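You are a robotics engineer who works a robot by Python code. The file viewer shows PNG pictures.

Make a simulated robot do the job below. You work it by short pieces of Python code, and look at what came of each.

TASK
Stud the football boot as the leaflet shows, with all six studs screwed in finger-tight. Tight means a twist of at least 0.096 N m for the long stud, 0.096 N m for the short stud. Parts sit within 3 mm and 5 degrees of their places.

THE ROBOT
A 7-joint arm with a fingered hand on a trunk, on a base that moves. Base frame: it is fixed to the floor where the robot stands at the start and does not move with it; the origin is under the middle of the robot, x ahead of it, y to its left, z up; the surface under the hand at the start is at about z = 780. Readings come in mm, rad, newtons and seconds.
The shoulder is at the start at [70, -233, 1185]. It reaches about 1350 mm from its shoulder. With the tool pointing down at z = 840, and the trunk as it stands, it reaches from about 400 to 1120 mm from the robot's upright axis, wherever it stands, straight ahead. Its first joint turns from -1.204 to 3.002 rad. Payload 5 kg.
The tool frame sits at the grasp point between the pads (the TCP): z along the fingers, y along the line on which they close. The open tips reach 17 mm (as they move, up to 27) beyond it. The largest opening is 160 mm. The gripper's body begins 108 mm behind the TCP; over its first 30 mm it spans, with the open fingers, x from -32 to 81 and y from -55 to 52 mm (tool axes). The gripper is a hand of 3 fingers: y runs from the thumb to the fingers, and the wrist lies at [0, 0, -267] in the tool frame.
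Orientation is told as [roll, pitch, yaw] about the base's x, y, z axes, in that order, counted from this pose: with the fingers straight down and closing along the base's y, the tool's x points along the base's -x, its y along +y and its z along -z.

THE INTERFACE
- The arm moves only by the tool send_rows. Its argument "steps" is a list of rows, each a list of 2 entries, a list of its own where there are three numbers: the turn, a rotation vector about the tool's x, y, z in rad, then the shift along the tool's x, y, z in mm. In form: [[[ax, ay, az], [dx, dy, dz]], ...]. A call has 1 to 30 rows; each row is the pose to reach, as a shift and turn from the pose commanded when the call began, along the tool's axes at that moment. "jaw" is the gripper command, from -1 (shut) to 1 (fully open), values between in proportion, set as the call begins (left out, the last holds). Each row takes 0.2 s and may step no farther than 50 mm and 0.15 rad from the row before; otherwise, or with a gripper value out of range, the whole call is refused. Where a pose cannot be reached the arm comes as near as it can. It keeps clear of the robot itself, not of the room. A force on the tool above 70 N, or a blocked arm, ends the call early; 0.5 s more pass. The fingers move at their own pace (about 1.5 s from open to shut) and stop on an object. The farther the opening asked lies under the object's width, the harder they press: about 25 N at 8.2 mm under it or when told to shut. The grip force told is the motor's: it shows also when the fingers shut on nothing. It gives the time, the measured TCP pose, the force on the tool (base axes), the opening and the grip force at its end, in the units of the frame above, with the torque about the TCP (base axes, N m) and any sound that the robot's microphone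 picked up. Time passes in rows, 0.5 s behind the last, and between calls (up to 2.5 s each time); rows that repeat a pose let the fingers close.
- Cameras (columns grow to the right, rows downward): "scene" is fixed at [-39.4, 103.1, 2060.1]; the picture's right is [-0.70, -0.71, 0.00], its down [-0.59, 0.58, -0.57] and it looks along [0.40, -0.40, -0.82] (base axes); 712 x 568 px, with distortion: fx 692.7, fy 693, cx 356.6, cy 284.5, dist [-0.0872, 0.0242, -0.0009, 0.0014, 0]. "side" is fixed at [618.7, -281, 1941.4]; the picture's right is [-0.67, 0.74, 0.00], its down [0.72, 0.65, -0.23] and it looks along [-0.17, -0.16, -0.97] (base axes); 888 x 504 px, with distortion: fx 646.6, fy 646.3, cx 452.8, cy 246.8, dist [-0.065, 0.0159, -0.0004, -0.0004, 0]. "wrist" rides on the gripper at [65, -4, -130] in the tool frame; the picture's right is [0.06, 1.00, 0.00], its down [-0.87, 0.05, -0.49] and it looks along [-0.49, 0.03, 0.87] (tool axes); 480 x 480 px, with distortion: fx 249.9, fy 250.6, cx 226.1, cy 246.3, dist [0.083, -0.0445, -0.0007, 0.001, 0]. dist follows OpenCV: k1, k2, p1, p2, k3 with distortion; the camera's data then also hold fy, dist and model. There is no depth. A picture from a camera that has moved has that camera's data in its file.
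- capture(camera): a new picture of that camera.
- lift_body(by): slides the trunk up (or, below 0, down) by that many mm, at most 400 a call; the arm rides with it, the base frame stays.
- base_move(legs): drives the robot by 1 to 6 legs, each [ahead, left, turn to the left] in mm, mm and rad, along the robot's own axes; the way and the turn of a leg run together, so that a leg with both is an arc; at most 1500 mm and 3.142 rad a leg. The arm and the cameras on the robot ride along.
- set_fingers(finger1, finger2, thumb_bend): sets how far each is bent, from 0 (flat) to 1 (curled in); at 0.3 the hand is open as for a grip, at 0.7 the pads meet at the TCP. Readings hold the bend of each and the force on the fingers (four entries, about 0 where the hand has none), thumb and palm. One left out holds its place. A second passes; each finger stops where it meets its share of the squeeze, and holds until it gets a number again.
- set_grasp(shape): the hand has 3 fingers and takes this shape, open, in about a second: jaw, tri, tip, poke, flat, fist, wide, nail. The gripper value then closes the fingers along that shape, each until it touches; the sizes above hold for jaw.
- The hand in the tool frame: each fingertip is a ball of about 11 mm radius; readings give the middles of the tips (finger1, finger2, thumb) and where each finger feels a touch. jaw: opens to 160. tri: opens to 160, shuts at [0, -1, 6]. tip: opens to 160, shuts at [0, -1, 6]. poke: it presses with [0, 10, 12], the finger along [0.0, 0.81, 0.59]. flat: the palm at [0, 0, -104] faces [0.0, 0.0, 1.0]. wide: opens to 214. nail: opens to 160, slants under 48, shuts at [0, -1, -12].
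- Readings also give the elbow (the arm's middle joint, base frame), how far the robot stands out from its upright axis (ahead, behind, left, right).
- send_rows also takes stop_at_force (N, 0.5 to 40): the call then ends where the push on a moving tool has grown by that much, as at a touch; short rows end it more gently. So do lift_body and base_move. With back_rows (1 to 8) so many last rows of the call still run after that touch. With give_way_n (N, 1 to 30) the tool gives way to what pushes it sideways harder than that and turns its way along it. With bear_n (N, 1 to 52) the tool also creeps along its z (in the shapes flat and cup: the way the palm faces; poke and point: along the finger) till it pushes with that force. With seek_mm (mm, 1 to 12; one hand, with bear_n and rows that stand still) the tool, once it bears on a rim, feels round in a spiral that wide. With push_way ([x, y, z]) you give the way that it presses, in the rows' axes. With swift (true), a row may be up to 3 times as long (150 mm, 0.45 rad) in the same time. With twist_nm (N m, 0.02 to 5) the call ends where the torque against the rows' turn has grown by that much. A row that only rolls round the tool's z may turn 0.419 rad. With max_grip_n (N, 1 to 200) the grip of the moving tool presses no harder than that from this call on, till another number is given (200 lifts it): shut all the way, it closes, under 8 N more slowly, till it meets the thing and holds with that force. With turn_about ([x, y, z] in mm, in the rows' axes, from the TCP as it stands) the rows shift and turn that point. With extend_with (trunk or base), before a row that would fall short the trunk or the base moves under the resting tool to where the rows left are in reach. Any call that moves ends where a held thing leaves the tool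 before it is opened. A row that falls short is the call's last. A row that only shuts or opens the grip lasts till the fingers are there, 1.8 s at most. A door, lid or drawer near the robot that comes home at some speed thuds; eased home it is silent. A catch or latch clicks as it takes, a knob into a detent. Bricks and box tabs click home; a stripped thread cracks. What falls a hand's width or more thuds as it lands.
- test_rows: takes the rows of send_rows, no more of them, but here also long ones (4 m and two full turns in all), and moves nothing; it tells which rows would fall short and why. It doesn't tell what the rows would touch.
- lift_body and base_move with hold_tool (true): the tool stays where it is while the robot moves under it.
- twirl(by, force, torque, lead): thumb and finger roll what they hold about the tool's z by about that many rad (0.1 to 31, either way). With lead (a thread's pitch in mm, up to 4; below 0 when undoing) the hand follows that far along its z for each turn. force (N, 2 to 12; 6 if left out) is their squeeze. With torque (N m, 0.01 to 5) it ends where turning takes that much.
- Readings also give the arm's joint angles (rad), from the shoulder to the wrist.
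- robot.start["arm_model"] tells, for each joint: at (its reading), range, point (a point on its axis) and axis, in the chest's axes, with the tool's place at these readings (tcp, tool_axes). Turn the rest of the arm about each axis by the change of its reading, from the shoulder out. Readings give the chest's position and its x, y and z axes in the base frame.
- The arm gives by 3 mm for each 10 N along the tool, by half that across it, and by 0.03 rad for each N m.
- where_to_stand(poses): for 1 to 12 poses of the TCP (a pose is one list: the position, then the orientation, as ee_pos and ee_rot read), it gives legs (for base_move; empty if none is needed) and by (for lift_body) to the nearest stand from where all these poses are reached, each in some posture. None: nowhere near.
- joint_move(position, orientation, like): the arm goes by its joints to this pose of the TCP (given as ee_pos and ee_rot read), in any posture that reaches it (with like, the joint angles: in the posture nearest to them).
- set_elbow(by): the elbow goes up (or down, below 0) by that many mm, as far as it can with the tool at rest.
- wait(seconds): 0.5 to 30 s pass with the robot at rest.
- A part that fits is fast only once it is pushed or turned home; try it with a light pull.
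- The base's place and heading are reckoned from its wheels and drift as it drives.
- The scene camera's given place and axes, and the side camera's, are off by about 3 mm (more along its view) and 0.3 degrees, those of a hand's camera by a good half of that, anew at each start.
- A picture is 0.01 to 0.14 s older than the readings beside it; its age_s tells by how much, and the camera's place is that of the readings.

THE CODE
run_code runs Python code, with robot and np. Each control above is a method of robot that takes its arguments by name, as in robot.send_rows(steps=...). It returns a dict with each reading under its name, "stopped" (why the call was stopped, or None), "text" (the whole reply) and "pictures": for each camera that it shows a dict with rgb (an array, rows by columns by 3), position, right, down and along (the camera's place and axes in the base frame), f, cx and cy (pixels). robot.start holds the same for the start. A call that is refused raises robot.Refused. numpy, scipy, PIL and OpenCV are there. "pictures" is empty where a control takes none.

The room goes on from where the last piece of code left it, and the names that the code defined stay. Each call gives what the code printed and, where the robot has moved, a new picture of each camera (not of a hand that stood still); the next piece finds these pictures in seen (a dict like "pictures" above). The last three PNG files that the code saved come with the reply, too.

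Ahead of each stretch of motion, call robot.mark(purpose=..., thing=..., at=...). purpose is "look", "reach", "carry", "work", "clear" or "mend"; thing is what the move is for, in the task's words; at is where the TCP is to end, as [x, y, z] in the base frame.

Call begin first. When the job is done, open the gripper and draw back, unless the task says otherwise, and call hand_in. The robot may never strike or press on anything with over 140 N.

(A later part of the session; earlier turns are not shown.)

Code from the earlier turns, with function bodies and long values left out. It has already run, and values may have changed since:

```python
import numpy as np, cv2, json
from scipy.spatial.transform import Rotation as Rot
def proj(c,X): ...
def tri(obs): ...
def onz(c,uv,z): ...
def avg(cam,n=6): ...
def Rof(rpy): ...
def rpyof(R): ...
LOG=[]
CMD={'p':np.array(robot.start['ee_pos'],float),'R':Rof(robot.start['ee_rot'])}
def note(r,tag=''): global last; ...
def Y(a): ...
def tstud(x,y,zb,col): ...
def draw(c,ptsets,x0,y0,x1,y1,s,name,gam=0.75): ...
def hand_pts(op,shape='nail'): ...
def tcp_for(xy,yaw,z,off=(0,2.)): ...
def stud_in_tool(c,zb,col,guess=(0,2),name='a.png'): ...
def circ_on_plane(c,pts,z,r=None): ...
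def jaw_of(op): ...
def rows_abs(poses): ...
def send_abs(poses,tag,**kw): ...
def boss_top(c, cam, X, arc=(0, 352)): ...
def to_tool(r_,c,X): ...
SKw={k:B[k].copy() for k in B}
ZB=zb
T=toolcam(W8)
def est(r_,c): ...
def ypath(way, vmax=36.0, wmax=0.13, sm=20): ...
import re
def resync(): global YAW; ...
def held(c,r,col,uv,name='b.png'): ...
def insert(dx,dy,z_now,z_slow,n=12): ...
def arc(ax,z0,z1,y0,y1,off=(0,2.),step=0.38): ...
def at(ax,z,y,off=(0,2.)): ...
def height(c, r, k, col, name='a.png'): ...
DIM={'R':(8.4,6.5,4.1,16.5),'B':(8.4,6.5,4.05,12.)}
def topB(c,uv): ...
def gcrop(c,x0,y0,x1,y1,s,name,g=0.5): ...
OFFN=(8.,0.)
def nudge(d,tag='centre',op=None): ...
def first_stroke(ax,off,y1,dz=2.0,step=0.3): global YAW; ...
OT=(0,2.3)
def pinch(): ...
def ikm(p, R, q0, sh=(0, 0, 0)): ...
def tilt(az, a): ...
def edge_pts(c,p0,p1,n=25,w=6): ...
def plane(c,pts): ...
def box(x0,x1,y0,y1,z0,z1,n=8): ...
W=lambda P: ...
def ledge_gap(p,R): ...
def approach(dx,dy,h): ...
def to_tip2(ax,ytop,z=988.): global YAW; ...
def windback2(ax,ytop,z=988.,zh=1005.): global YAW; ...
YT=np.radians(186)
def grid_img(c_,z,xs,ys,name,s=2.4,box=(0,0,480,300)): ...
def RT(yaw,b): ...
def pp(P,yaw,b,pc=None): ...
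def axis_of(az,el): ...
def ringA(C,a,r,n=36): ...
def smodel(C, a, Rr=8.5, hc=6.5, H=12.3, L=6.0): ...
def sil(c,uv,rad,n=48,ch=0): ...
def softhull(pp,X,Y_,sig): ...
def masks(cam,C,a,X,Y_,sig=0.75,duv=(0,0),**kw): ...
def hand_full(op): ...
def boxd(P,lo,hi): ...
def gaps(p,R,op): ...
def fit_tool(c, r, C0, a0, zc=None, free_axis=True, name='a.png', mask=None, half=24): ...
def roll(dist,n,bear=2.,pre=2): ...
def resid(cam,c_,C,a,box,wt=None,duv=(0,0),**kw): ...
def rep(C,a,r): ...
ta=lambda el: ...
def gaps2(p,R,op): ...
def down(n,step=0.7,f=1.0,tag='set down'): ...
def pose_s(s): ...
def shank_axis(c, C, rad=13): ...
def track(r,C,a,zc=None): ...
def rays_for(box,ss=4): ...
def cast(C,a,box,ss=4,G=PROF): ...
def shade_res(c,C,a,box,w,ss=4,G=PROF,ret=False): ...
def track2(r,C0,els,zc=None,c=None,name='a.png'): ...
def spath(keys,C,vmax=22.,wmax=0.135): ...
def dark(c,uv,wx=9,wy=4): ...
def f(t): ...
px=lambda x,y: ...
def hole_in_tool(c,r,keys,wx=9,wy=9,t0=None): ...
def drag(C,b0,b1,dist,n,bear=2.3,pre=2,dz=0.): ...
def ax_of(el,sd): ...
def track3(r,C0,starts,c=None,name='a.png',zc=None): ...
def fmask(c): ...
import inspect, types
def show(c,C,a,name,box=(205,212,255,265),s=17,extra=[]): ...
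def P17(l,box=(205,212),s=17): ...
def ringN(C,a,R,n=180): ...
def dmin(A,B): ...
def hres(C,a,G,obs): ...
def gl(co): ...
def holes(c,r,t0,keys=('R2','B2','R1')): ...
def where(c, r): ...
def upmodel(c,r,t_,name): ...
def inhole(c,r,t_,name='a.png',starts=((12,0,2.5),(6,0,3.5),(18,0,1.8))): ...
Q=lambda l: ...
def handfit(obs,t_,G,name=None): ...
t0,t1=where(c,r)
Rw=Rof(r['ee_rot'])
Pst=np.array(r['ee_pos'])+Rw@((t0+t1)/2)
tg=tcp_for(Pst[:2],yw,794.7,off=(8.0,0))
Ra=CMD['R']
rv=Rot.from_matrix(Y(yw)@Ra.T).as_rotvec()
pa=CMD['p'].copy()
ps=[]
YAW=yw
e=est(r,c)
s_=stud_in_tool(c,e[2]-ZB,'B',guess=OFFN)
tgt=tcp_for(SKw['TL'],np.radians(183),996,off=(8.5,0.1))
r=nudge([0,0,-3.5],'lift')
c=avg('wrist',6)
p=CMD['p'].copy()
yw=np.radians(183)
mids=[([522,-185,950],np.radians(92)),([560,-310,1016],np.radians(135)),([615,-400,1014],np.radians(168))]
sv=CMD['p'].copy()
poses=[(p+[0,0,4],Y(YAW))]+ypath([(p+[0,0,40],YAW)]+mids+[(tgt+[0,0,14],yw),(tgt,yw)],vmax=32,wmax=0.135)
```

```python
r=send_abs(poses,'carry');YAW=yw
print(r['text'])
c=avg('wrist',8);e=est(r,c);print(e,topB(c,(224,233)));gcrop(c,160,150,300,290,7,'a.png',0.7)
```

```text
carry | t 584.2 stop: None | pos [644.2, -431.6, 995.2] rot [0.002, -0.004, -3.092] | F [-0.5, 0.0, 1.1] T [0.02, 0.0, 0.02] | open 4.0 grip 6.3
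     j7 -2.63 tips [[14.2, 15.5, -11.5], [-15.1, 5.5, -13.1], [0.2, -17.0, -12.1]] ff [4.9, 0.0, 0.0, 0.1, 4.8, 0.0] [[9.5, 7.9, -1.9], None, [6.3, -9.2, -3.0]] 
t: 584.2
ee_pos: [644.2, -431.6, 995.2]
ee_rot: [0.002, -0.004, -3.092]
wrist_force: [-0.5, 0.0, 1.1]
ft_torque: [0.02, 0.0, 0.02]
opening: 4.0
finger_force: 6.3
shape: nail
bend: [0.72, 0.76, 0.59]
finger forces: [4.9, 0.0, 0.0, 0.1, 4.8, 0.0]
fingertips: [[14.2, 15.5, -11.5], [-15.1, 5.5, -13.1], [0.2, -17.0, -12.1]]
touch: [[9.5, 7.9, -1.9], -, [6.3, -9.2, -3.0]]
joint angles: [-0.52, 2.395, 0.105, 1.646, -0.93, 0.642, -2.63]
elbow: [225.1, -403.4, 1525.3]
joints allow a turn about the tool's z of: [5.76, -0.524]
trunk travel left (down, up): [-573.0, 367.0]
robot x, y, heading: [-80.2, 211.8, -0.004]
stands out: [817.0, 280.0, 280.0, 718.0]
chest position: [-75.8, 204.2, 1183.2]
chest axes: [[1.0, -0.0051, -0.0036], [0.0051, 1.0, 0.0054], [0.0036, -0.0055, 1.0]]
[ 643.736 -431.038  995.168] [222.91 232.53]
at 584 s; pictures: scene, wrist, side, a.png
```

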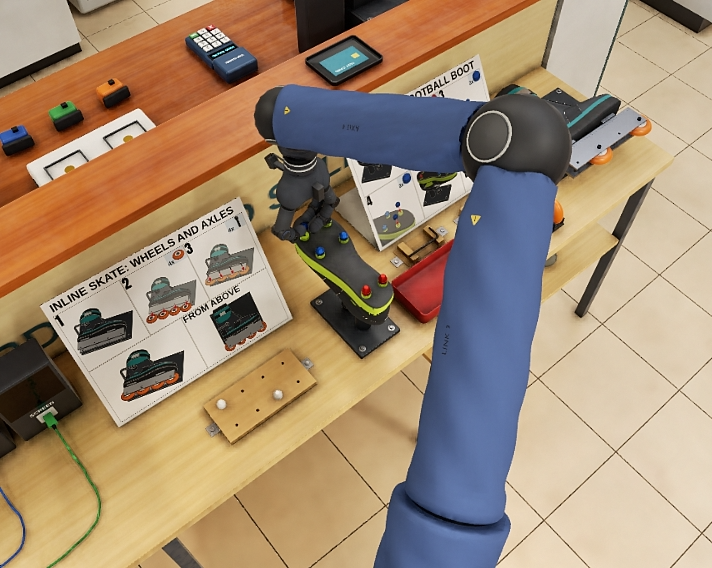

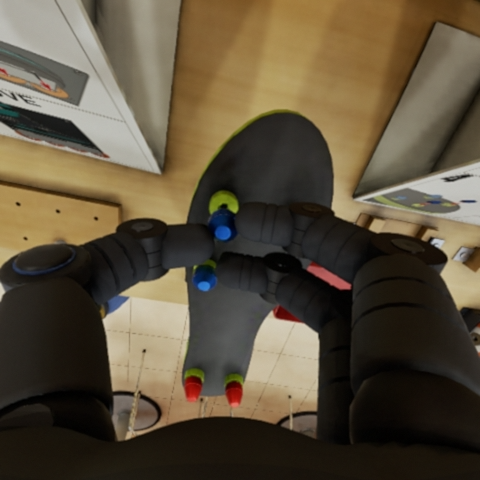

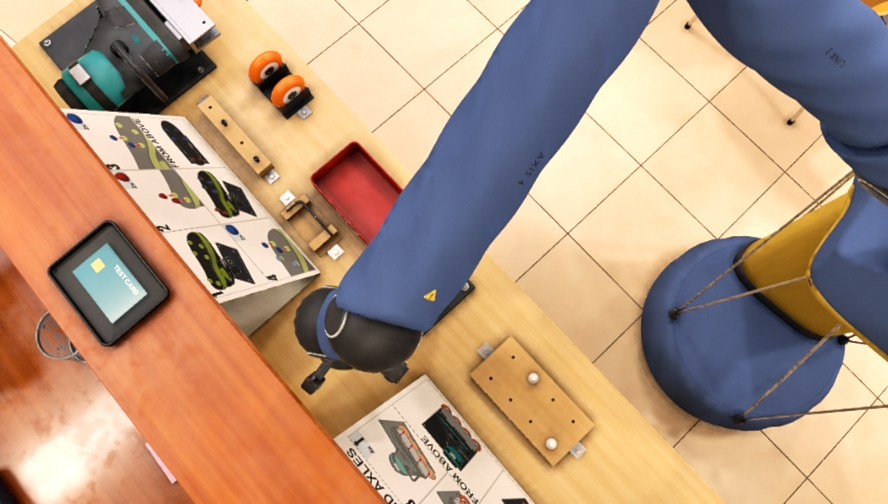

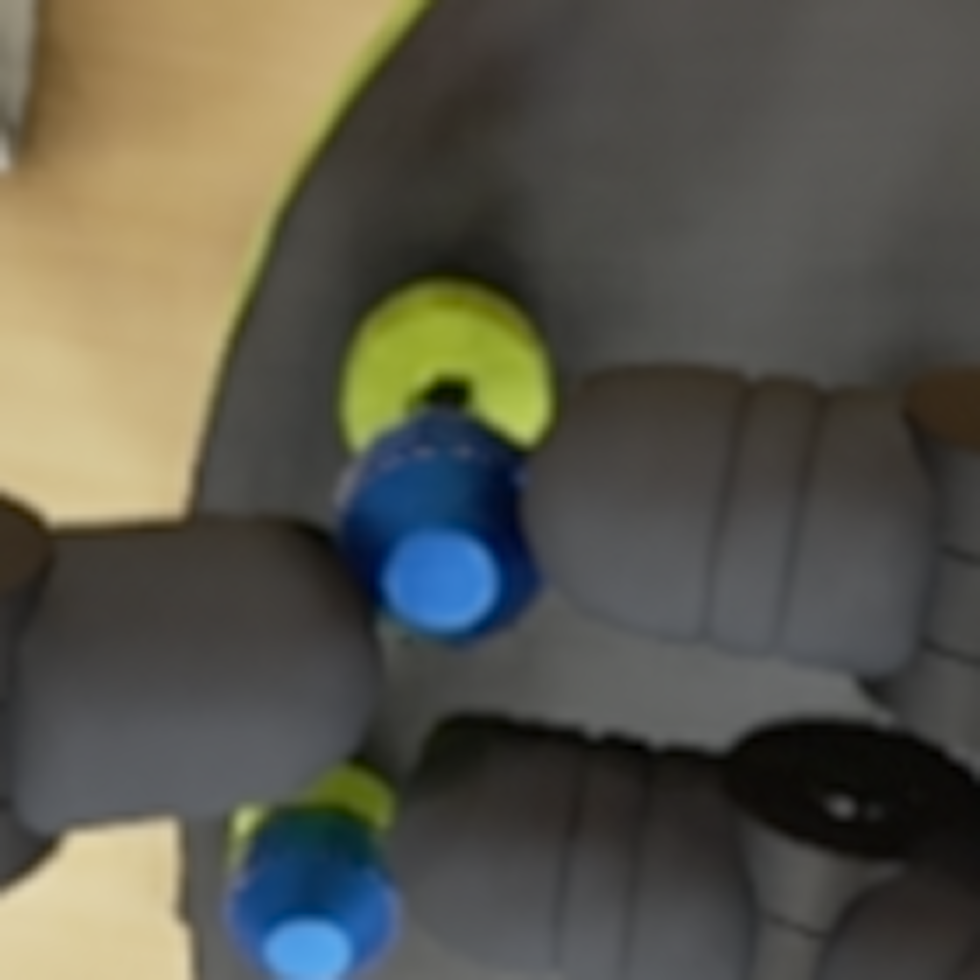

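```python
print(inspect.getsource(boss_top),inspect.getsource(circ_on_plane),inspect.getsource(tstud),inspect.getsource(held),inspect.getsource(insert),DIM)
c=avg('wrist',14)
X0=to_tool(r,c,SKw['TL']);X=X0.copy();print('expected',X0)
for it in range(3):
    pts=boss_top(c,T,X+[0,0,6],arc=(215,325));xb,e_=circ_on_plane(T,pts,X[2]+6,9.8);X[:2]=xb
print('socket',X,e_)
zb=0.4
tp=topB(c,(223,232.5));St=onz(T,tp,zb-12.3);print('top',St)
draw(c,[(pts,(255,0,255)),(proj(T,ringN(X,np.array([0,0,1.]),9.0,50)),(255,0,0)),(proj(T,ringN(X,np.array([0,0,1.]),2.5,20)),(255,0,0)),(proj(T,tstud(St[0],St[1],zb,'B')),(0,255,0))],195,184,252,248,15,'a.png',0.6)
gcrop(c,195,184,252,248,15,'b.png',0.6)
```

```text
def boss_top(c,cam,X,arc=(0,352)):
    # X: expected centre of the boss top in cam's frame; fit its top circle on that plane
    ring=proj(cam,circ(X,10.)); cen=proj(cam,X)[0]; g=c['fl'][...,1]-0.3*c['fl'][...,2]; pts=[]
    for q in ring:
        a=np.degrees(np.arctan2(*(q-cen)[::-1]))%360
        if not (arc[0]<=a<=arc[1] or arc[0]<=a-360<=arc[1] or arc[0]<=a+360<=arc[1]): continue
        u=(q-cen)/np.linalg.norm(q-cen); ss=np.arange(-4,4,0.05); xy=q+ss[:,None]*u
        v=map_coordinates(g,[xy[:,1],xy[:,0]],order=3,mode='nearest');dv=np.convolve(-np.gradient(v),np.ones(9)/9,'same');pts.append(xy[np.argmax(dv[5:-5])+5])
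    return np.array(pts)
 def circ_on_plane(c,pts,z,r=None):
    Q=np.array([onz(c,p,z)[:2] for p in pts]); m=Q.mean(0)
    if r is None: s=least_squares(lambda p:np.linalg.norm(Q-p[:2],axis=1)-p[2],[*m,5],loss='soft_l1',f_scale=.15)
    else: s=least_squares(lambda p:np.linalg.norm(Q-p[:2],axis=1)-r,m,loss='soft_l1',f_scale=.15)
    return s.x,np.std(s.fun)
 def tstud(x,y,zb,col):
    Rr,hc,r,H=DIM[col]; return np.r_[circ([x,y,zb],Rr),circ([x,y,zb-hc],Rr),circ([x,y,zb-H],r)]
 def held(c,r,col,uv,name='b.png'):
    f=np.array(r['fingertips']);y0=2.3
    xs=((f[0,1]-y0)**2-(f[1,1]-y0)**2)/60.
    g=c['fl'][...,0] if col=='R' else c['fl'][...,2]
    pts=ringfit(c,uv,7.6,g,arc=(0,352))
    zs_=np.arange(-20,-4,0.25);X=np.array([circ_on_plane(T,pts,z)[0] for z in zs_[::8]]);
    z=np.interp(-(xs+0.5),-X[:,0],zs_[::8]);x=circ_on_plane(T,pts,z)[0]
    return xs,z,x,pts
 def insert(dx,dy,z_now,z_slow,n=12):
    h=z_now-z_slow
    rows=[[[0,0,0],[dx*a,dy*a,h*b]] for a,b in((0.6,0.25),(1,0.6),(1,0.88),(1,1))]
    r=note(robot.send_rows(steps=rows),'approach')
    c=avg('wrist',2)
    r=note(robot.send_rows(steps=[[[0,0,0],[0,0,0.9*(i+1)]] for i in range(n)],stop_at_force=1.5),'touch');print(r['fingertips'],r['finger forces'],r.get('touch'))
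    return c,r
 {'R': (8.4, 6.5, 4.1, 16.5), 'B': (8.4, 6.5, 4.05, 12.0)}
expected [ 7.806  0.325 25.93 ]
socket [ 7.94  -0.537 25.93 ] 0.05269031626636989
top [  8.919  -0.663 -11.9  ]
at 584 s; pictures: a.png, b.png
```

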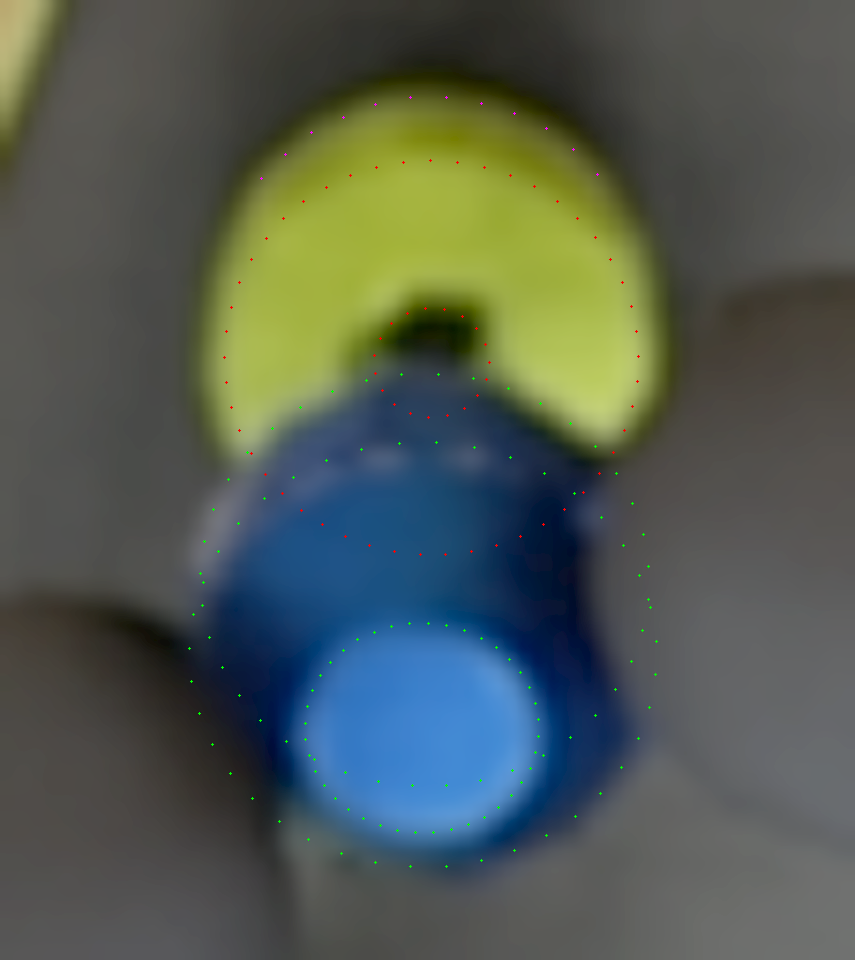

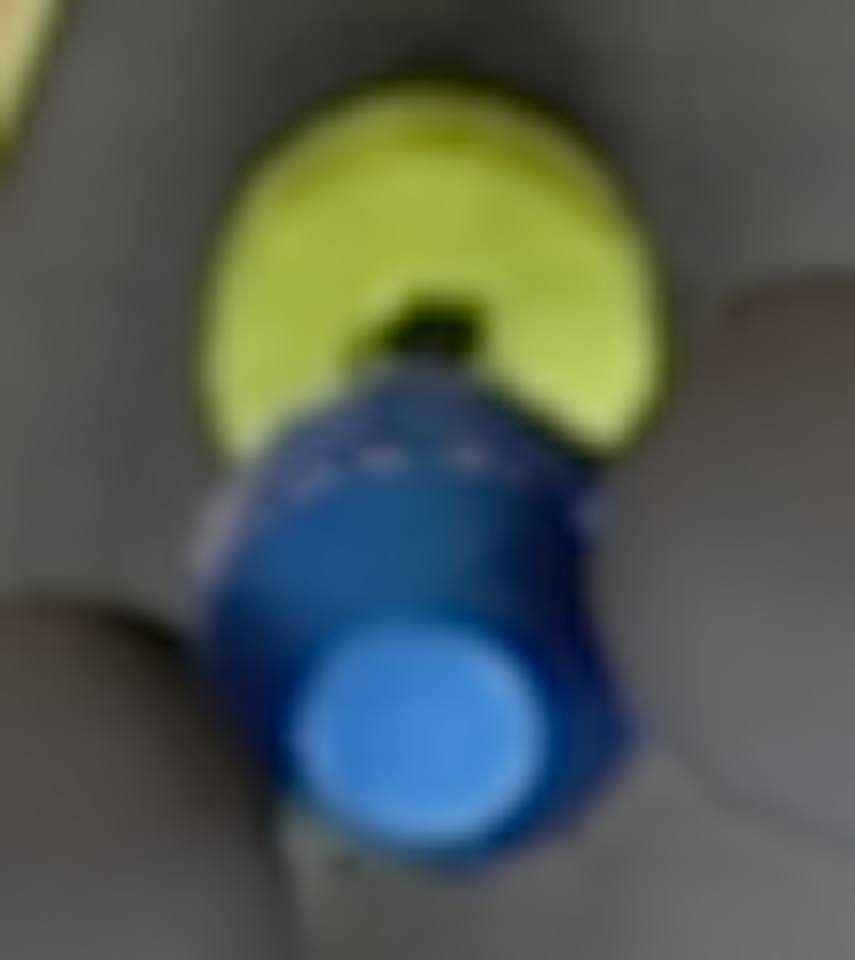

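```python
r=approach(-0.3,0.05,e[2]-980.6)
c=avg('wrist',12);e=est(r,c);print(e,r['fingertips'],r['finger forces'],r.get('touch'))
X0=to_tool(r,c,SKw['TL']);X=X0.copy();print('expected',X0)
for it in range(3):
    pts=boss_top(c,T,X+[0,0,6],arc=(215,325));xb,e_=circ_on_plane(T,pts,X[2]+6,9.8);X[:2]=xb
print('socket',X,e_)
tp=topB(c,(223,232.5));St=onz(T,tp,zb-12.3);print('top',tp,St)
draw(c,[(pts,(255,0,255)),(proj(T,ringN(X,np.array([0,0,1.]),9.0,50)),(255,0,0)),(proj(T,tstud(St[0],St[1],zb,'B')),(0,255,0))],195,184,252,248,15,'a.png',0.6)
```

```text
approach | t 585.2 stop: None | pos [642.4, -430.9, 981.5] rot [0.002, -0.004, -3.092] | F [0.6, 0.9, -0.2] T [-0.02, 0.0, 0.0] | open 4.0 grip 6.3
[ 642.52  -430.383  981.91 ] [[14.2, 15.5, -11.5], [-15.1, 5.5, -13.1], [0.2, -17.0, -12.1]] [4.9, 0.0, 0.1, 0.0, 4.8, 0.0] [[10.2, 7.4, -2.3], None, [5.6, -8.3, -3.4]]
expected [ 8.935  1.066 12.669]
socket [ 8.522  0.896 12.669] 0.04476444200361991
top [222.63 232.44] [  8.902  -0.657 -11.9  ]
at 585 s; pictures: scene, wrist, side, a.png
```

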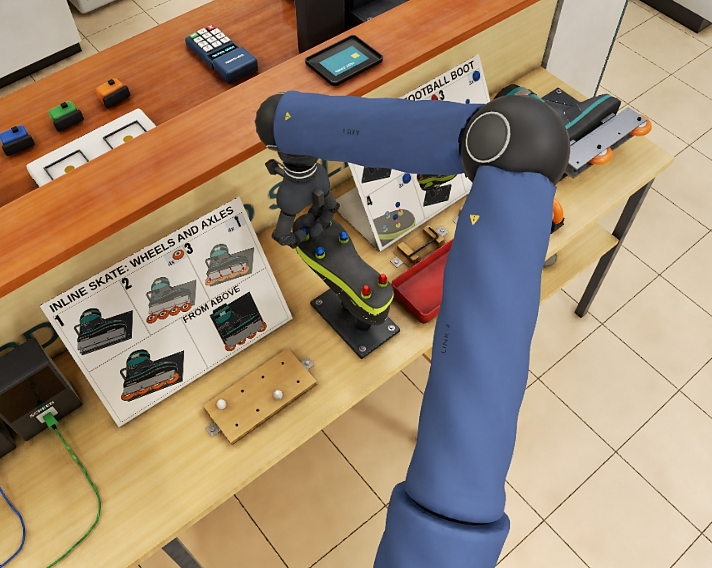

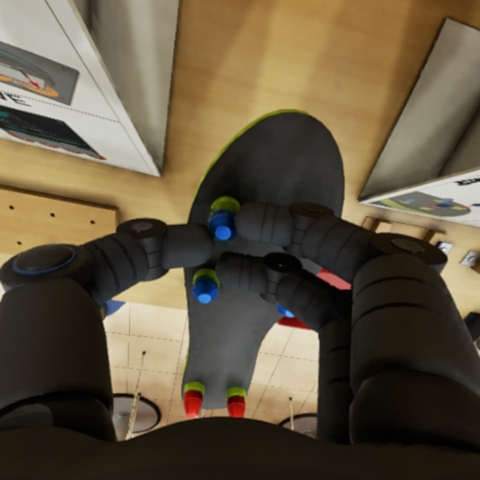

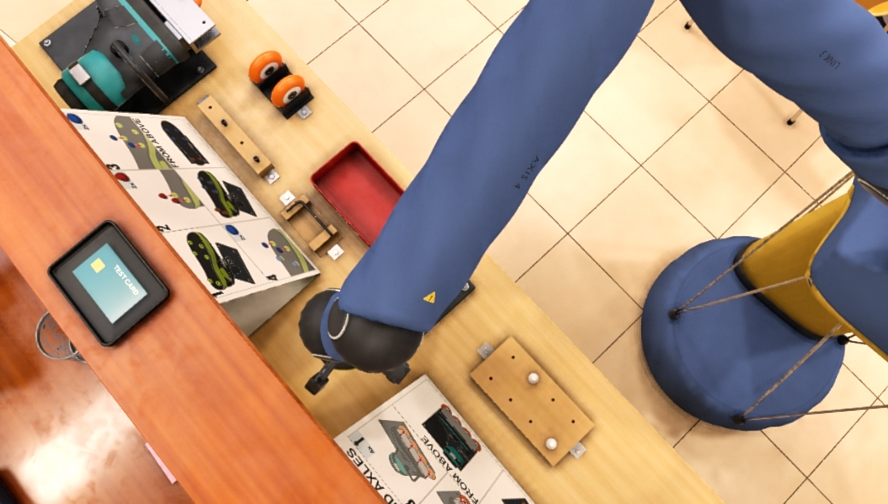

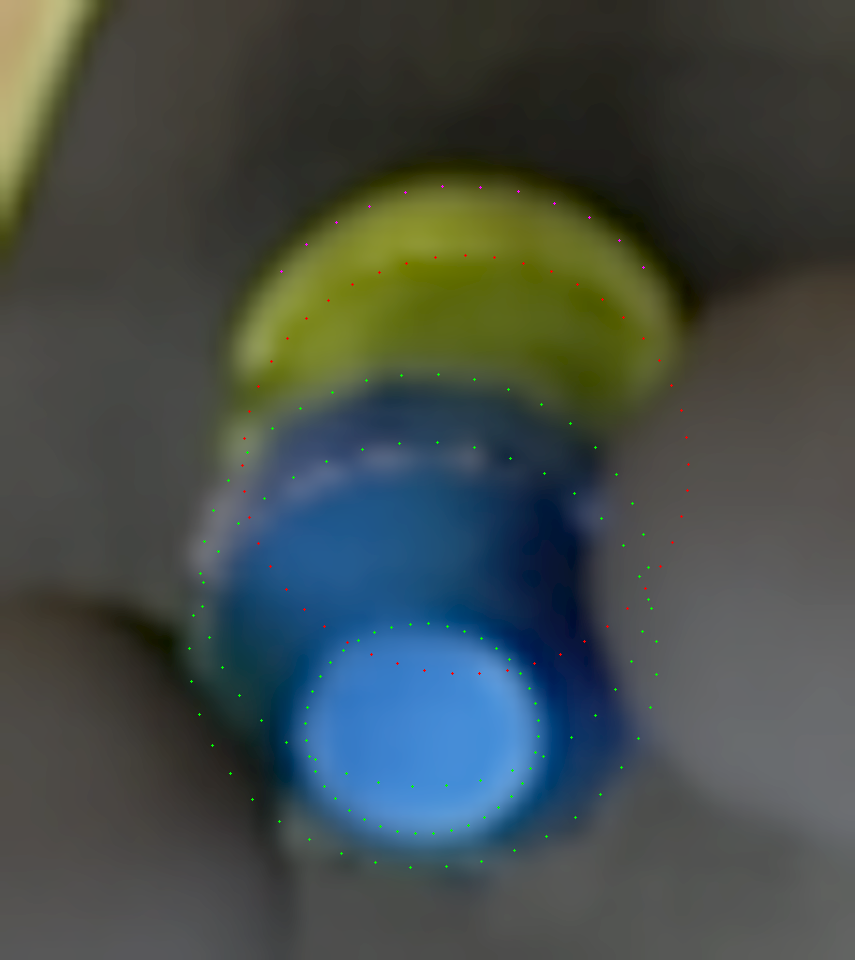

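```python
r=note(robot.send_rows(steps=[[[0,0,0],[0.1,1.0,0.8]],[[0,0,0],[0.1,1.4,1.6]]]),'centre')
def chk():
    c=avg('wrist',12);e=est(r,c);print(e,r['fingertips'],r['finger forces'],r.get('touch'))
    X0=to_tool(r,c,SKw['TL']);X=X0.copy();print('expected',X0)
    for it in range(3):
        pts=boss_top(c,T,X+[0,0,6],arc=(215,325));xb,e_=circ_on_plane(T,pts,X[2]+6,9.8);X[:2]=xb
    print('socket',X,e_)
    tp=topB(c,(223,232.5));St=onz(T,tp,zb-12.3);print('top',tp,St)
    draw(c,[(pts,(255,0,255)),(proj(T,ringN(X,np.array([0,0,1.]),9.0,50)),(255,0,0)),(proj(T,tstud(St[0],St[1],zb,'B')),(0,255,0))],195,184,252,248,15,'a.png',0.6)
    return c,e,X,St
c,e,X,St=chk()
```

```text
centre | t 585.9 stop: None | pos [643.9, -432.0, 978.5] rot [0.002, -0.004, -3.094] | F [-0.1, -0.3, 0.0] T [-0.02, 0.01, 0.02] | open 4.0 grip 6.3
[ 643.723 -431.596  978.826] [[14.2, 15.5, -11.5], [-15.1, 5.5, -13.1], [0.2, -17.0, -12.1]] [4.9, 0.1, 0.0, 0.0, 4.8, 0.0] [[9.5, 8.3, -1.9], None, [6.3, -9.1, -2.7]]
expected [ 7.781 -0.214  9.588]
socket [ 8.419 -0.756  9.588] 0.04476710149502146
top [222.62 232.46] [  8.89   -0.661 -11.9  ]
at 586 s; pictures: scene, wrist, side, a.png
```

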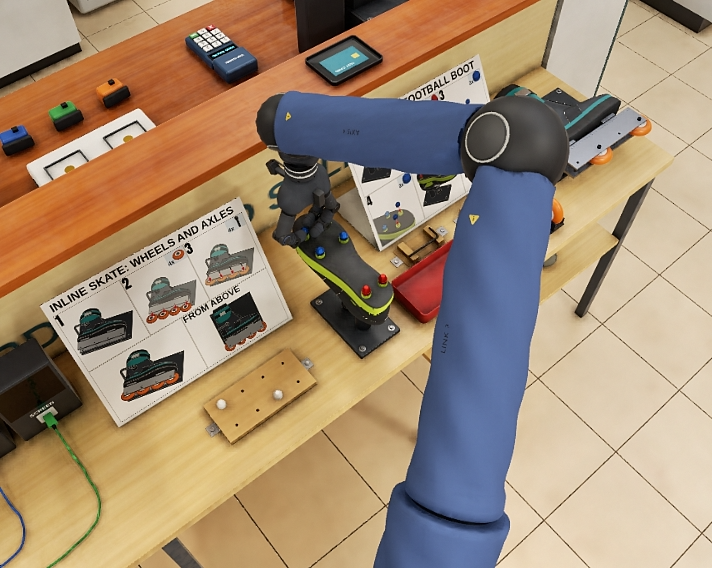

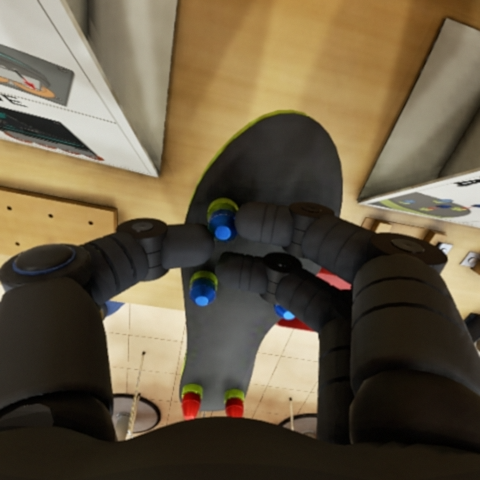

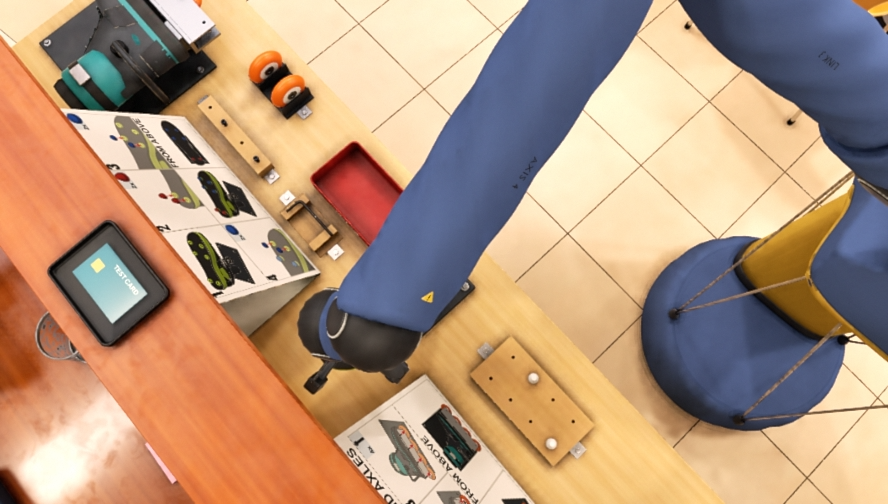

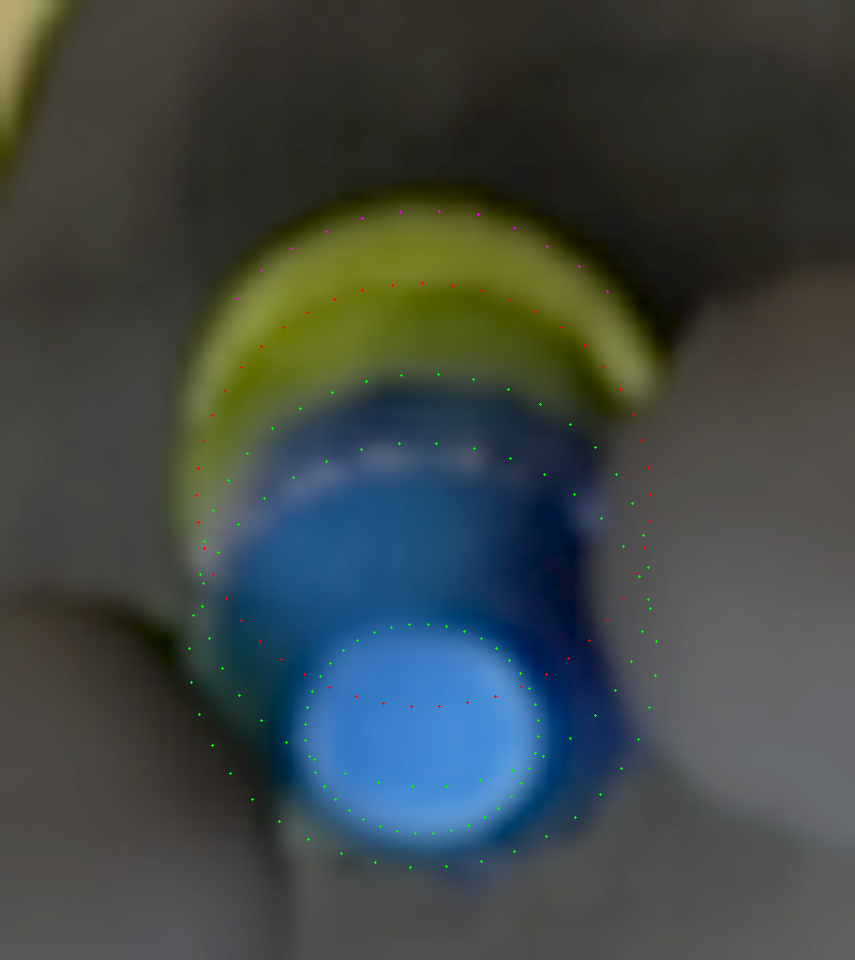

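```python
for t,r_ in LOG:
    if t in('touch','approach','first stroke'): print(t,r_['t'],r_['ee_pos'],r_['wrist_force'],r_['stopped'],r_.get('sound'))
r=note(robot.send_rows(steps=[[[0,0,0],[0,0,0.8*(i+1)]] for i in range(8)],stop_at_force=1.5),'touch');print(r['fingertips'],r['finger forces'],r.get('touch'),r.get('sound'))
c,e,X,St=chk()
```

```text
touch 9.0 [548.0, -262.4, 813.8] [-0.7, -0.3, 1.3] stopped in row 3: the force on the tool changed by as much as was asked; the commanded pose now lies on the row's line, as far along as the tool got None
touch 23.6 [546.7, -260.8, 793.3] [0.1, -0.3, 1.5] stopped in row 8: the force on the tool changed by as much as was asked; the commanded pose now lies on the row's line, as far along as the tool got None
approach 31.8 [465.5, -463.2, 981.7] [0.1, 0.7, -1.1] None None
touch 33.9 [464.7, -463.5, 976.5] [-3.1, -1.3, -0.3] stopped in row 8: the force on the tool changed by as much as was asked; the commanded pose now lies on the row's line, as far along as the tool got None
touch 145.4 [504.4, -156.1, 792.4] [-0.1, -0.1, 1.4] stopped in row 7: the force on the tool changed by as much as was asked; the commanded pose now lies on the row's line, as far along as the tool got None
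approach 152.3 [472.1, -418.3, 982.0] [-0.6, 0.4, 0.3] None None
touch 154.0 [472.5, -418.1, 979.5] [0.5, -3.6, 1.2] stopped in row 6: the force on the tool changed by as much as was asked; the commanded pose now lies on the row's line, as far along as the tool got None
first stroke 155.6 [472.4, -423.2, 979.6] [2.8, -5.1, 4.0] None None
touch 266.0 [495.6, -255.0, 792.8] [0.0, 0.6, 1.5] stopped in row 8: the force on the tool changed by as much as was asked; the commanded pose now lies on the row's line, as far along as the tool got None
approach 285.2 [584.9, -484.8, 980.1] [-0.4, -0.3, 0.0] None None
touch 286.4 [585.2, -484.6, 979.3] [1.4, -0.6, 1.4] stopped in row 4: the force on the tool changed by as much as was asked; the commanded pose now lies on the row's line, as far along as the tool got None
first stroke 292.0 [599.8, -481.9, 976.5] [-1.3, 1.2, 3.3] None None
approach 356.6 [594.3, -415.4, 979.8] [-0.2, -0.6, 0.1] None None
touch 358.1 [594.9, -415.4, 976.7] [1.8, -2.3, 0.2] stopped in row 5: the force on the tool changed by as much as was asked; the commanded pose now lies on the row's line, as far along as the tool got None
first stroke 364.3 [597.6, -429.5, 976.6] [0.8, -2.6, 2.4] None None
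approach 432.3 [639.1, -487.1, 981.1] [-0.1, 0.1, -0.2] None None
touch 433.6 [636.9, -487.8, 978.0] [0.7, -0.1, 0.7] stopped in row 4: the force on the tool changed by as much as was asked; the commanded pose now lies on the row's line, as far along as the tool got None
first stroke 439.3 [654.2, -488.0, 978.1] [1.2, -1.9, 2.0] None None
approach 585.2 [642.4, -430.9, 981.5] [0.6, 0.9, -0.2] None None
touch | t 587.1 stop: stopped in row 3: the force on the tool changed by as much as was asked; the commanded pose now lies on the row's line, as far along as the tool got | pos [642.9, -432.1, 978.1] rot [0.002, -0.004, -3.092] | F [-1.5, 2.4, 0.6] T [0.0, 0.0, 0.02] | open 3.5 grip 5.7
[[14.3, 14.9, -11.4], [-15.3, 5.4, -13.5], [0.2, -17.0, -12.1]] [4.7, 0.1, 0.0, 0.0, 6.8, 0.1] [[8.2, 7.2, -2.1], None, [7.0, -10.4, -0.8]] None
[ 642.407 -431.904  977.955] [[14.3, 14.9, -11.4], [-15.3, 5.4, -13.5], [0.2, -17.0, -12.1]] [4.7, 0.1, 0.0, 0.0, 6.8, 0.1] [[8.2, 7.2, -2.1], None, [7.0, -10.4, -0.8]]
expected [ 9.108 -0.439  8.71 ]
socket [ 8.95  -0.849  8.71 ] 0.0405639140968625
top [222.53 230.3 ] [ 10.128  -0.778 -11.9  ]
at 587 s; pictures: scene, wrist, side, a.png
```

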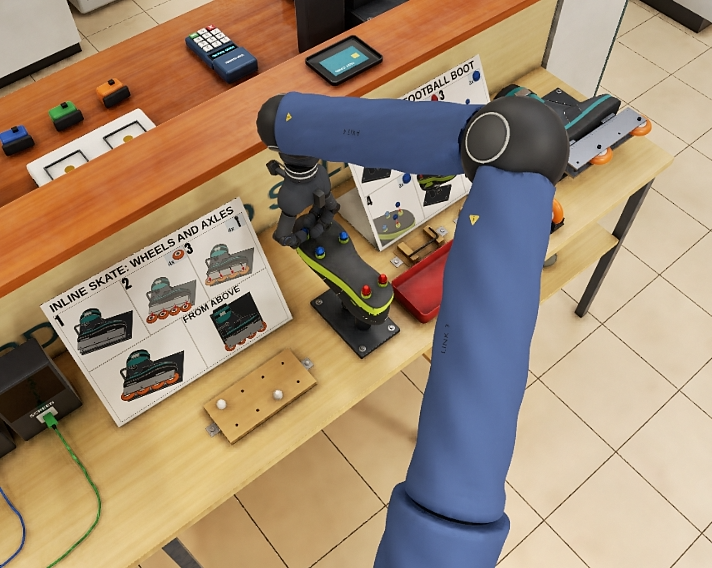

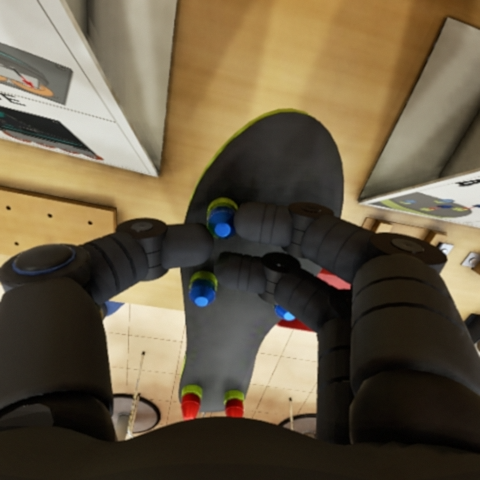

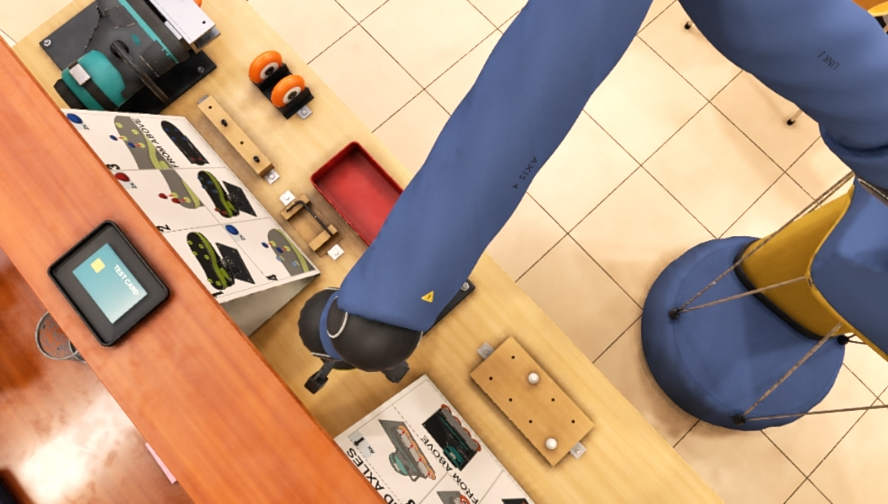

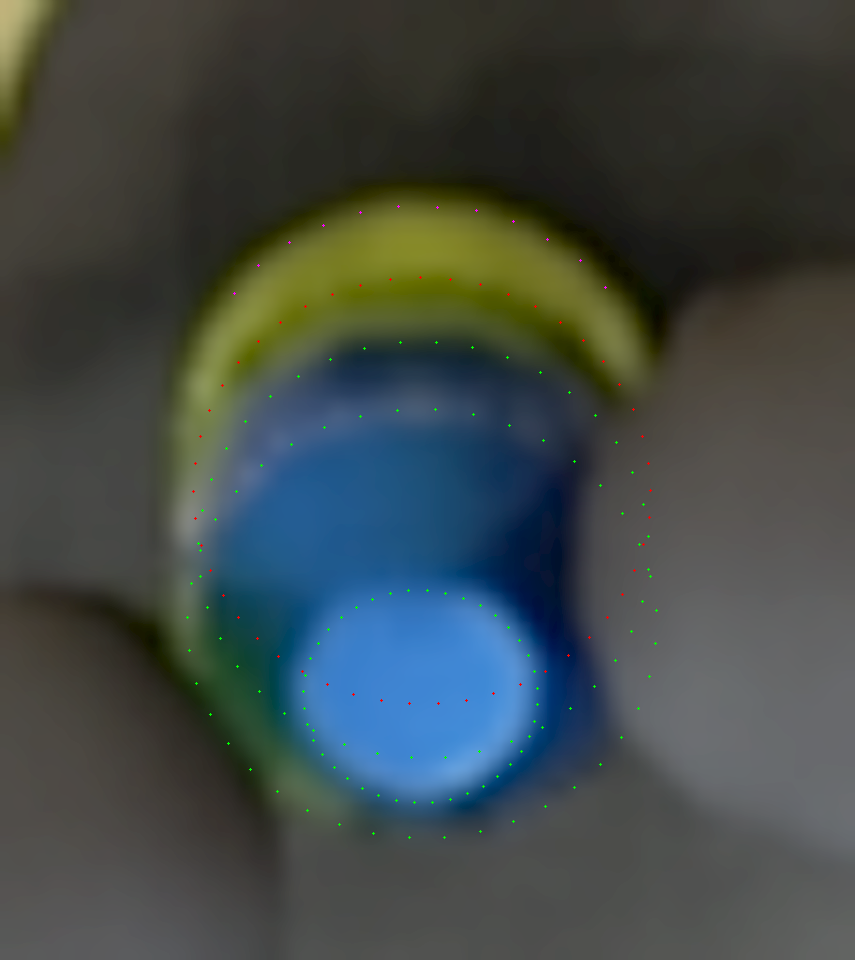

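```python
print(height(c,r,'TL','B',name=None))
resync()
Rw=Rof(r['ee_rot']);ae=(e+Rw@X)[:2];ac=(CMD['p']+CMD['R']@np.array([8.6,-0.85,0]))[:2];print(ae,ac,SKw['TL'])
AX=(ae+ac)/2;print(AX,np.degrees(YAW))
OF1=(8.4,-0.5)
ps=arc(AX,CMD['p'][2]-1,CMD['p'][2]-2,YAW,np.radians(-15),OF1,0.14)
print(len(ps),ps[0][0],CMD['p'],min(ledge_gap(*q) for q in ps),min(gaps(*q,8)['leaflet'] for q in ps),robot.test_rows(steps=rows_abs(ps))['text'][:60])
robot.mark(purpose="work",thing="screw in the short blue stud at the toe",at=[round(float(v),1) for v in ps[-1][0]])
r=first_stroke(AX,OF1,np.radians(-15),dz=2.0,step=0.14)
print(r['joint angles'],re.search(r'joints allow.*',r['text']).group(0))
c=avg('wrist',8);print(height(c,r,'TL','B'))
```

```text
{'axis': array([ 8.95, -0.85,  8.71]), 'h': np.float64(17.24), 'ytop': np.float64(-0.87), 'fit': np.float64(0.04)}
commanded [ 642.912 -433.006  978.77 ] [ 0.     0.001 -3.089] 0.27 14 measured [642.9, -432.1, 978.1] [0.002, -0.004, -3.092]
[ 651.27  -430.631] [ 651.456 -431.709] [ 651.448 -431.033  969.207]
[ 651.363 -431.17 ] 182.9879306891443
26 [ 642.949 -431.308  977.743] [ 642.912 -433.006  978.77 ] 37.514365007821304 4 would fall short: row 24, 25, 26 (row 24: joint 2, 7 at its 
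first stroke | t 592.7 stop: None | pos [660.1, -433.7, 976.4] rot [-0.003, 0.0, -0.266] | F [-1.9, -0.3, 2.5] T [0.02, 0.0, 0.03] | open 3.7 grip 6.0
     j7 0.707 tips [[14.3, 14.9, -11.4], [-15.3, 5.4, -13.5], [0.4, -16.4, -12.9]] ff [6.5, 0.0, 0.0, 0.0, 6.6, 0.0] [[8.2, 8.2, -1.8], None, [7.0, -9.4, -2.1]] 
[-0.66, 2.234, 0.419, 1.571, -1.213, 0.499, 0.707] joints allow a turn about the tool's z of: [2.269, -4.014]
{'axis': array([ 8.66, -0.12,  7.67]), 'h': np.float64(7.2), 'ytop': np.float64(-0.34), 'fit': np.float64(0.08)}
at 593 s; pictures: scene, wrist, side, a.png
```

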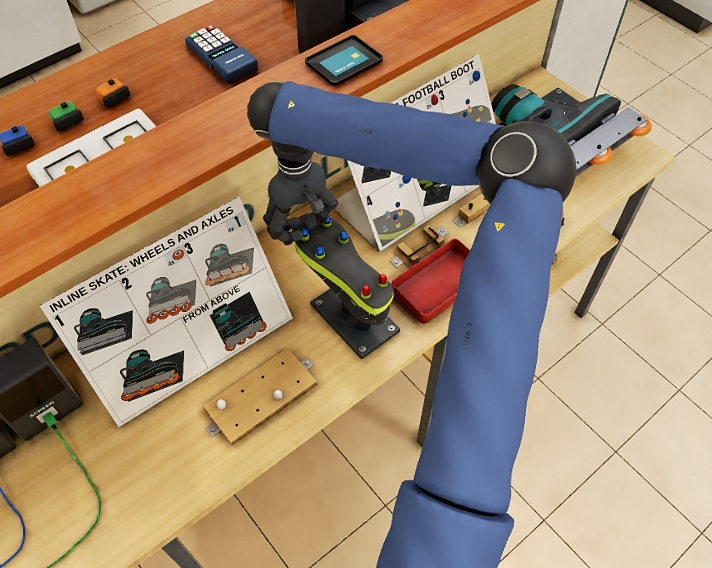

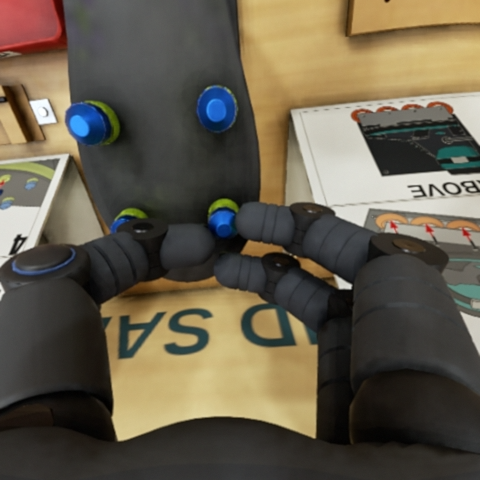

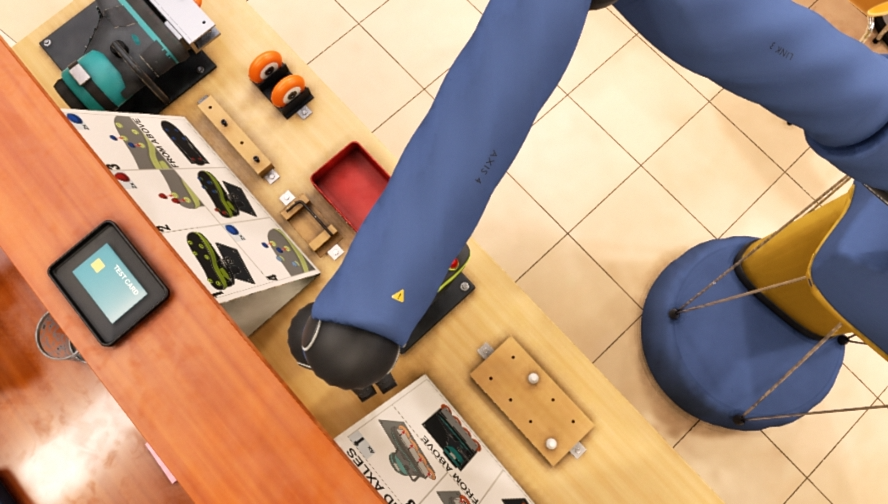

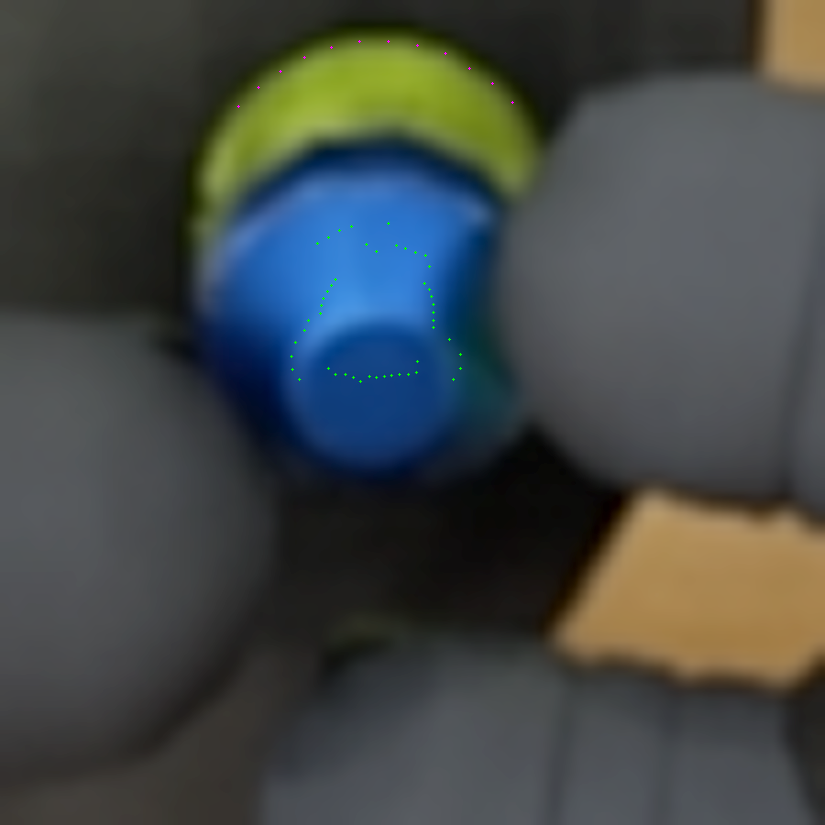

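```python
for t,r_ in LOG[141:160]: print(t,r_['t'],r_['ee_pos'],round(np.degrees(r_['ee_rot'][2])),r_['wrist_force'],r_['ft_torque'],r_['opening'],r_['finger_force'],r_['joint angles'][6],(r_['stopped'] or '')[:40])
e=est(r,c);print((e+Rof(r['ee_rot'])@np.array([8.66,-0.12,7.67]))[:2],(CMD['p']+CMD['R']@np.array([8.66,-0.12,0]))[:2],AX)
```

```text
approach 432.3 [639.1, -487.1, 981.1] -177 [-0.1, 0.1, -0.2] [0.01, -0.01, -0.01] 4.7 6.0 -2.751 
touch 433.6 [636.9, -487.8, 978.0] -177 [0.7, -0.1, 0.7] [0.0, 0.05, 0.0] 3.6 4.6 -2.749 stopped in row 4: the force on the tool 
first stroke 439.3 [654.2, -488.0, 978.1] -15 [1.2, -1.9, 2.0] [0.02, 0.03, 0.03] 4.6 6.2 0.583 
rise 441.6 [645.5, -487.5, 1004.6] -15 [0.5, -1.5, 0.2] [-0.01, 0.03, -0.01] 39.0 0.1 0.588 
tip 442.5 [645.3, -487.3, 1004.9] -15 [0.7, 0.1, 0.0] [-0.02, -0.02, -0.03] 159.6 0.0 0.588 
wind back 446.0 [646.3, -483.4, 989.0] -179 [0.1, -0.9, -0.9] [0.01, 0.01, 0.03] 23.0 0.1 -2.639 
stroke 451.1 [642.8, -484.0, 986.8] -135 [-2.1, 2.4, 0.5] [-0.01, 0.03, -0.02] 3.0 11.9 2.669 
back 456.0 [645.4, -484.7, 986.4] -174 [0.0, -0.1, -0.7] [0.02, 0.02, 0.01] 22.6 0.1 -2.604 
stroke 460.9 [643.5, -484.1, 987.7] -135 [-1.6, -2.3, 2.5] [-0.01, -0.03, -0.02] 3.1 11.9 2.653 
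back 465.6 [647.2, -483.9, 986.9] -174 [0.1, -0.6, 0.6] [-0.04, 0.02, 0.0] 21.2 0.0 -2.599 
stroke 470.2 [643.2, -484.6, 986.3] -135 [-4.7, 4.5, -0.4] [0.08, 0.08, 0.03] 2.7 12.1 2.651 
back 475.6 [645.7, -483.9, 985.5] -174 [0.7, -0.6, -0.3] [-0.01, 0.01, -0.01] 22.7 0.2 -2.601 
stroke 480.6 [645.1, -483.1, 986.0] -135 [-1.7, 0.6, 0.6] [0.0, 0.03, 0.08] 5.1 11.8 2.646 
back 485.3 [646.8, -484.5, 986.0] -174 [0.6, 0.5, 0.1] [-0.02, -0.02, 0.0] 21.2 0.1 -2.601 
stroke 488.6 [652.7, -487.3, 986.6] 83 [7.5, -0.9, -0.5] [-0.06, -0.03, -0.02] 3.0 12.0 -1.026 stopped in row 9: the torque grew by the
open and centre 490.7 [649.2, -486.0, 986.5] 83 [-0.3, 0.1, -0.1] [0.04, -0.02, 0.01] 23.0 0.0 -1.023 
firm grip 492.6 [648.4, -486.6, 985.0] 82 [1.2, 1.8, 0.0] [0.03, -0.01, -0.02] 4.3 13.9 -1.023 
tighten 494.7 [648.7, -488.6, 984.2] 65 [1.1, -1.2, 0.0] [0.03, 0.02, 0.15] 3.8 19.9 -0.74 stopped in row 7: the torque grew by the
release 498.9 [503.2, -314.3, 999.8] -35 [-0.6, 0.6, -0.3] [0.02, 0.01, -0.01] 35.8 0.0 1.382 
[ 651.636 -431.165] [ 651.21  -430.736] [ 651.363 -431.17 ]
at 593 s; pictures: none, as the robot has not moved
```

```python
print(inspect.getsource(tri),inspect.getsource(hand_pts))
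sc,sd=seen['scene'] if 'scene' in seen else avg('scene',1),avg('side',1)
sc=avg('scene',2)
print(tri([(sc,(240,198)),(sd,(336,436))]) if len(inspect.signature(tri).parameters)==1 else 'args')
```

```text
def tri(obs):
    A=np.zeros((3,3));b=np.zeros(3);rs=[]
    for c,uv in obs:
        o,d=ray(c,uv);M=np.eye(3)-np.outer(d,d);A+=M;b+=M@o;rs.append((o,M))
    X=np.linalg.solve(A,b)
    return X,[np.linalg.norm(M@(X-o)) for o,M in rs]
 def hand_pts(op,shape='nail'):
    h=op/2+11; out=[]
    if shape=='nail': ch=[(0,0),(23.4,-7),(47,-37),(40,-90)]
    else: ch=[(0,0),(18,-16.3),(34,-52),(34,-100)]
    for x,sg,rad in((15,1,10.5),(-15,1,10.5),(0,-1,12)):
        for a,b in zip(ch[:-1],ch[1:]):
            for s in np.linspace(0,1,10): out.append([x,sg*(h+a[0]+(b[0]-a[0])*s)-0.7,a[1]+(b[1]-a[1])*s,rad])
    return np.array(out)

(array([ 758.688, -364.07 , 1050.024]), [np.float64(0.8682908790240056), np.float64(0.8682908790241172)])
at 593 s; pictures: none, as the robot has not moved
```

```python
AX=np.array([651.4,-431.05])
p=CMD['p'].copy();q=at(AX,1012,YAW,OT)[0]
robot.mark(purpose="reach",thing="short blue stud at the toe, new grip for screwing",at=[round(float(v),1) for v in at(AX,988,YT,OT)[0]])
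r=send_abs([(p,Y(YAW)),(p+[0,0,4],Y(YAW)),(p+[0,0,17],Y(YAW)),((p+q)/2*[1,1,0]+[0,0,1006],Y(YAW)),(q,Y(YAW))],'rise',jaw=jaw_of(40))
r=note(robot.set_grasp(shape='tip'),'tip')
r=windback2(AX,YT,zh=1012.)
print(r['joint angles'],re.search(r'joints allow.*',r['text']).group(0))
c=avg('wrist',8);print(height(c,r,'TL','B'),est(r,c),CMD['p'])
```

```text
rise | t 595.4 stop: None | pos [651.7, -432.4, 1011.9] rot [-0.004, -0.003, -0.264] | F [-0.3, 0.0, -0.2] T [-0.03, 0.03, 0.01] | open 39.7 grip 0.0
     j7 0.688 tips [[14.7, 29.5, -10.8], [-15.0, 29.4, -11.9], [0.2, -31.4, -12.2]] ff [0.0, 0.0, 0.0, 0.0, 0.0, 0.1] None 
tip | t 596.3 stop: None | pos [651.6, -432.2, 1012.0] rot [-0.004, -0.001, -0.264] | F [0.5, 0.9, -0.4] T [0.0, 0.0, 0.0] | open 150.8 grip 0.0
gap [154. 143. 126. 105.  81.  55.  31.  19.  14.  13.  16.  19.  23.  24.  26.]
wind back | t 599.8 stop: None | pos [650.0, -429.9, 987.7] rot [0.002, -0.004, -3.033] | F [-0.9, -0.3, -0.3] T [0.0, -0.01, 0.0] | open 22.1 grip 0.1
     j7 -2.658 tips [[14.7, 22.5, 5.4], [-15.0, 21.0, 6.9], [-0.1, -24.2, 4.8]] ff [0.0, 0.0, 0.1, 0.0, 0.0, 0.1] None 
[-0.536, 2.421, 0.08, 1.642, -0.878, 0.653, -2.658] joints allow a turn about the tool's z of: [5.76, -0.349]
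{'axis': array([ 1.38,  2.83, 18.39]), 'h': np.float64(16.67), 'ytop': np.float64(2.91), 'fit': np.float64(0.05)} [ 649.99  -428.197  987.596] [ 651.16  -428.763  988.   ]
at 600 s; pictures: scene, wrist, side, a.png
```

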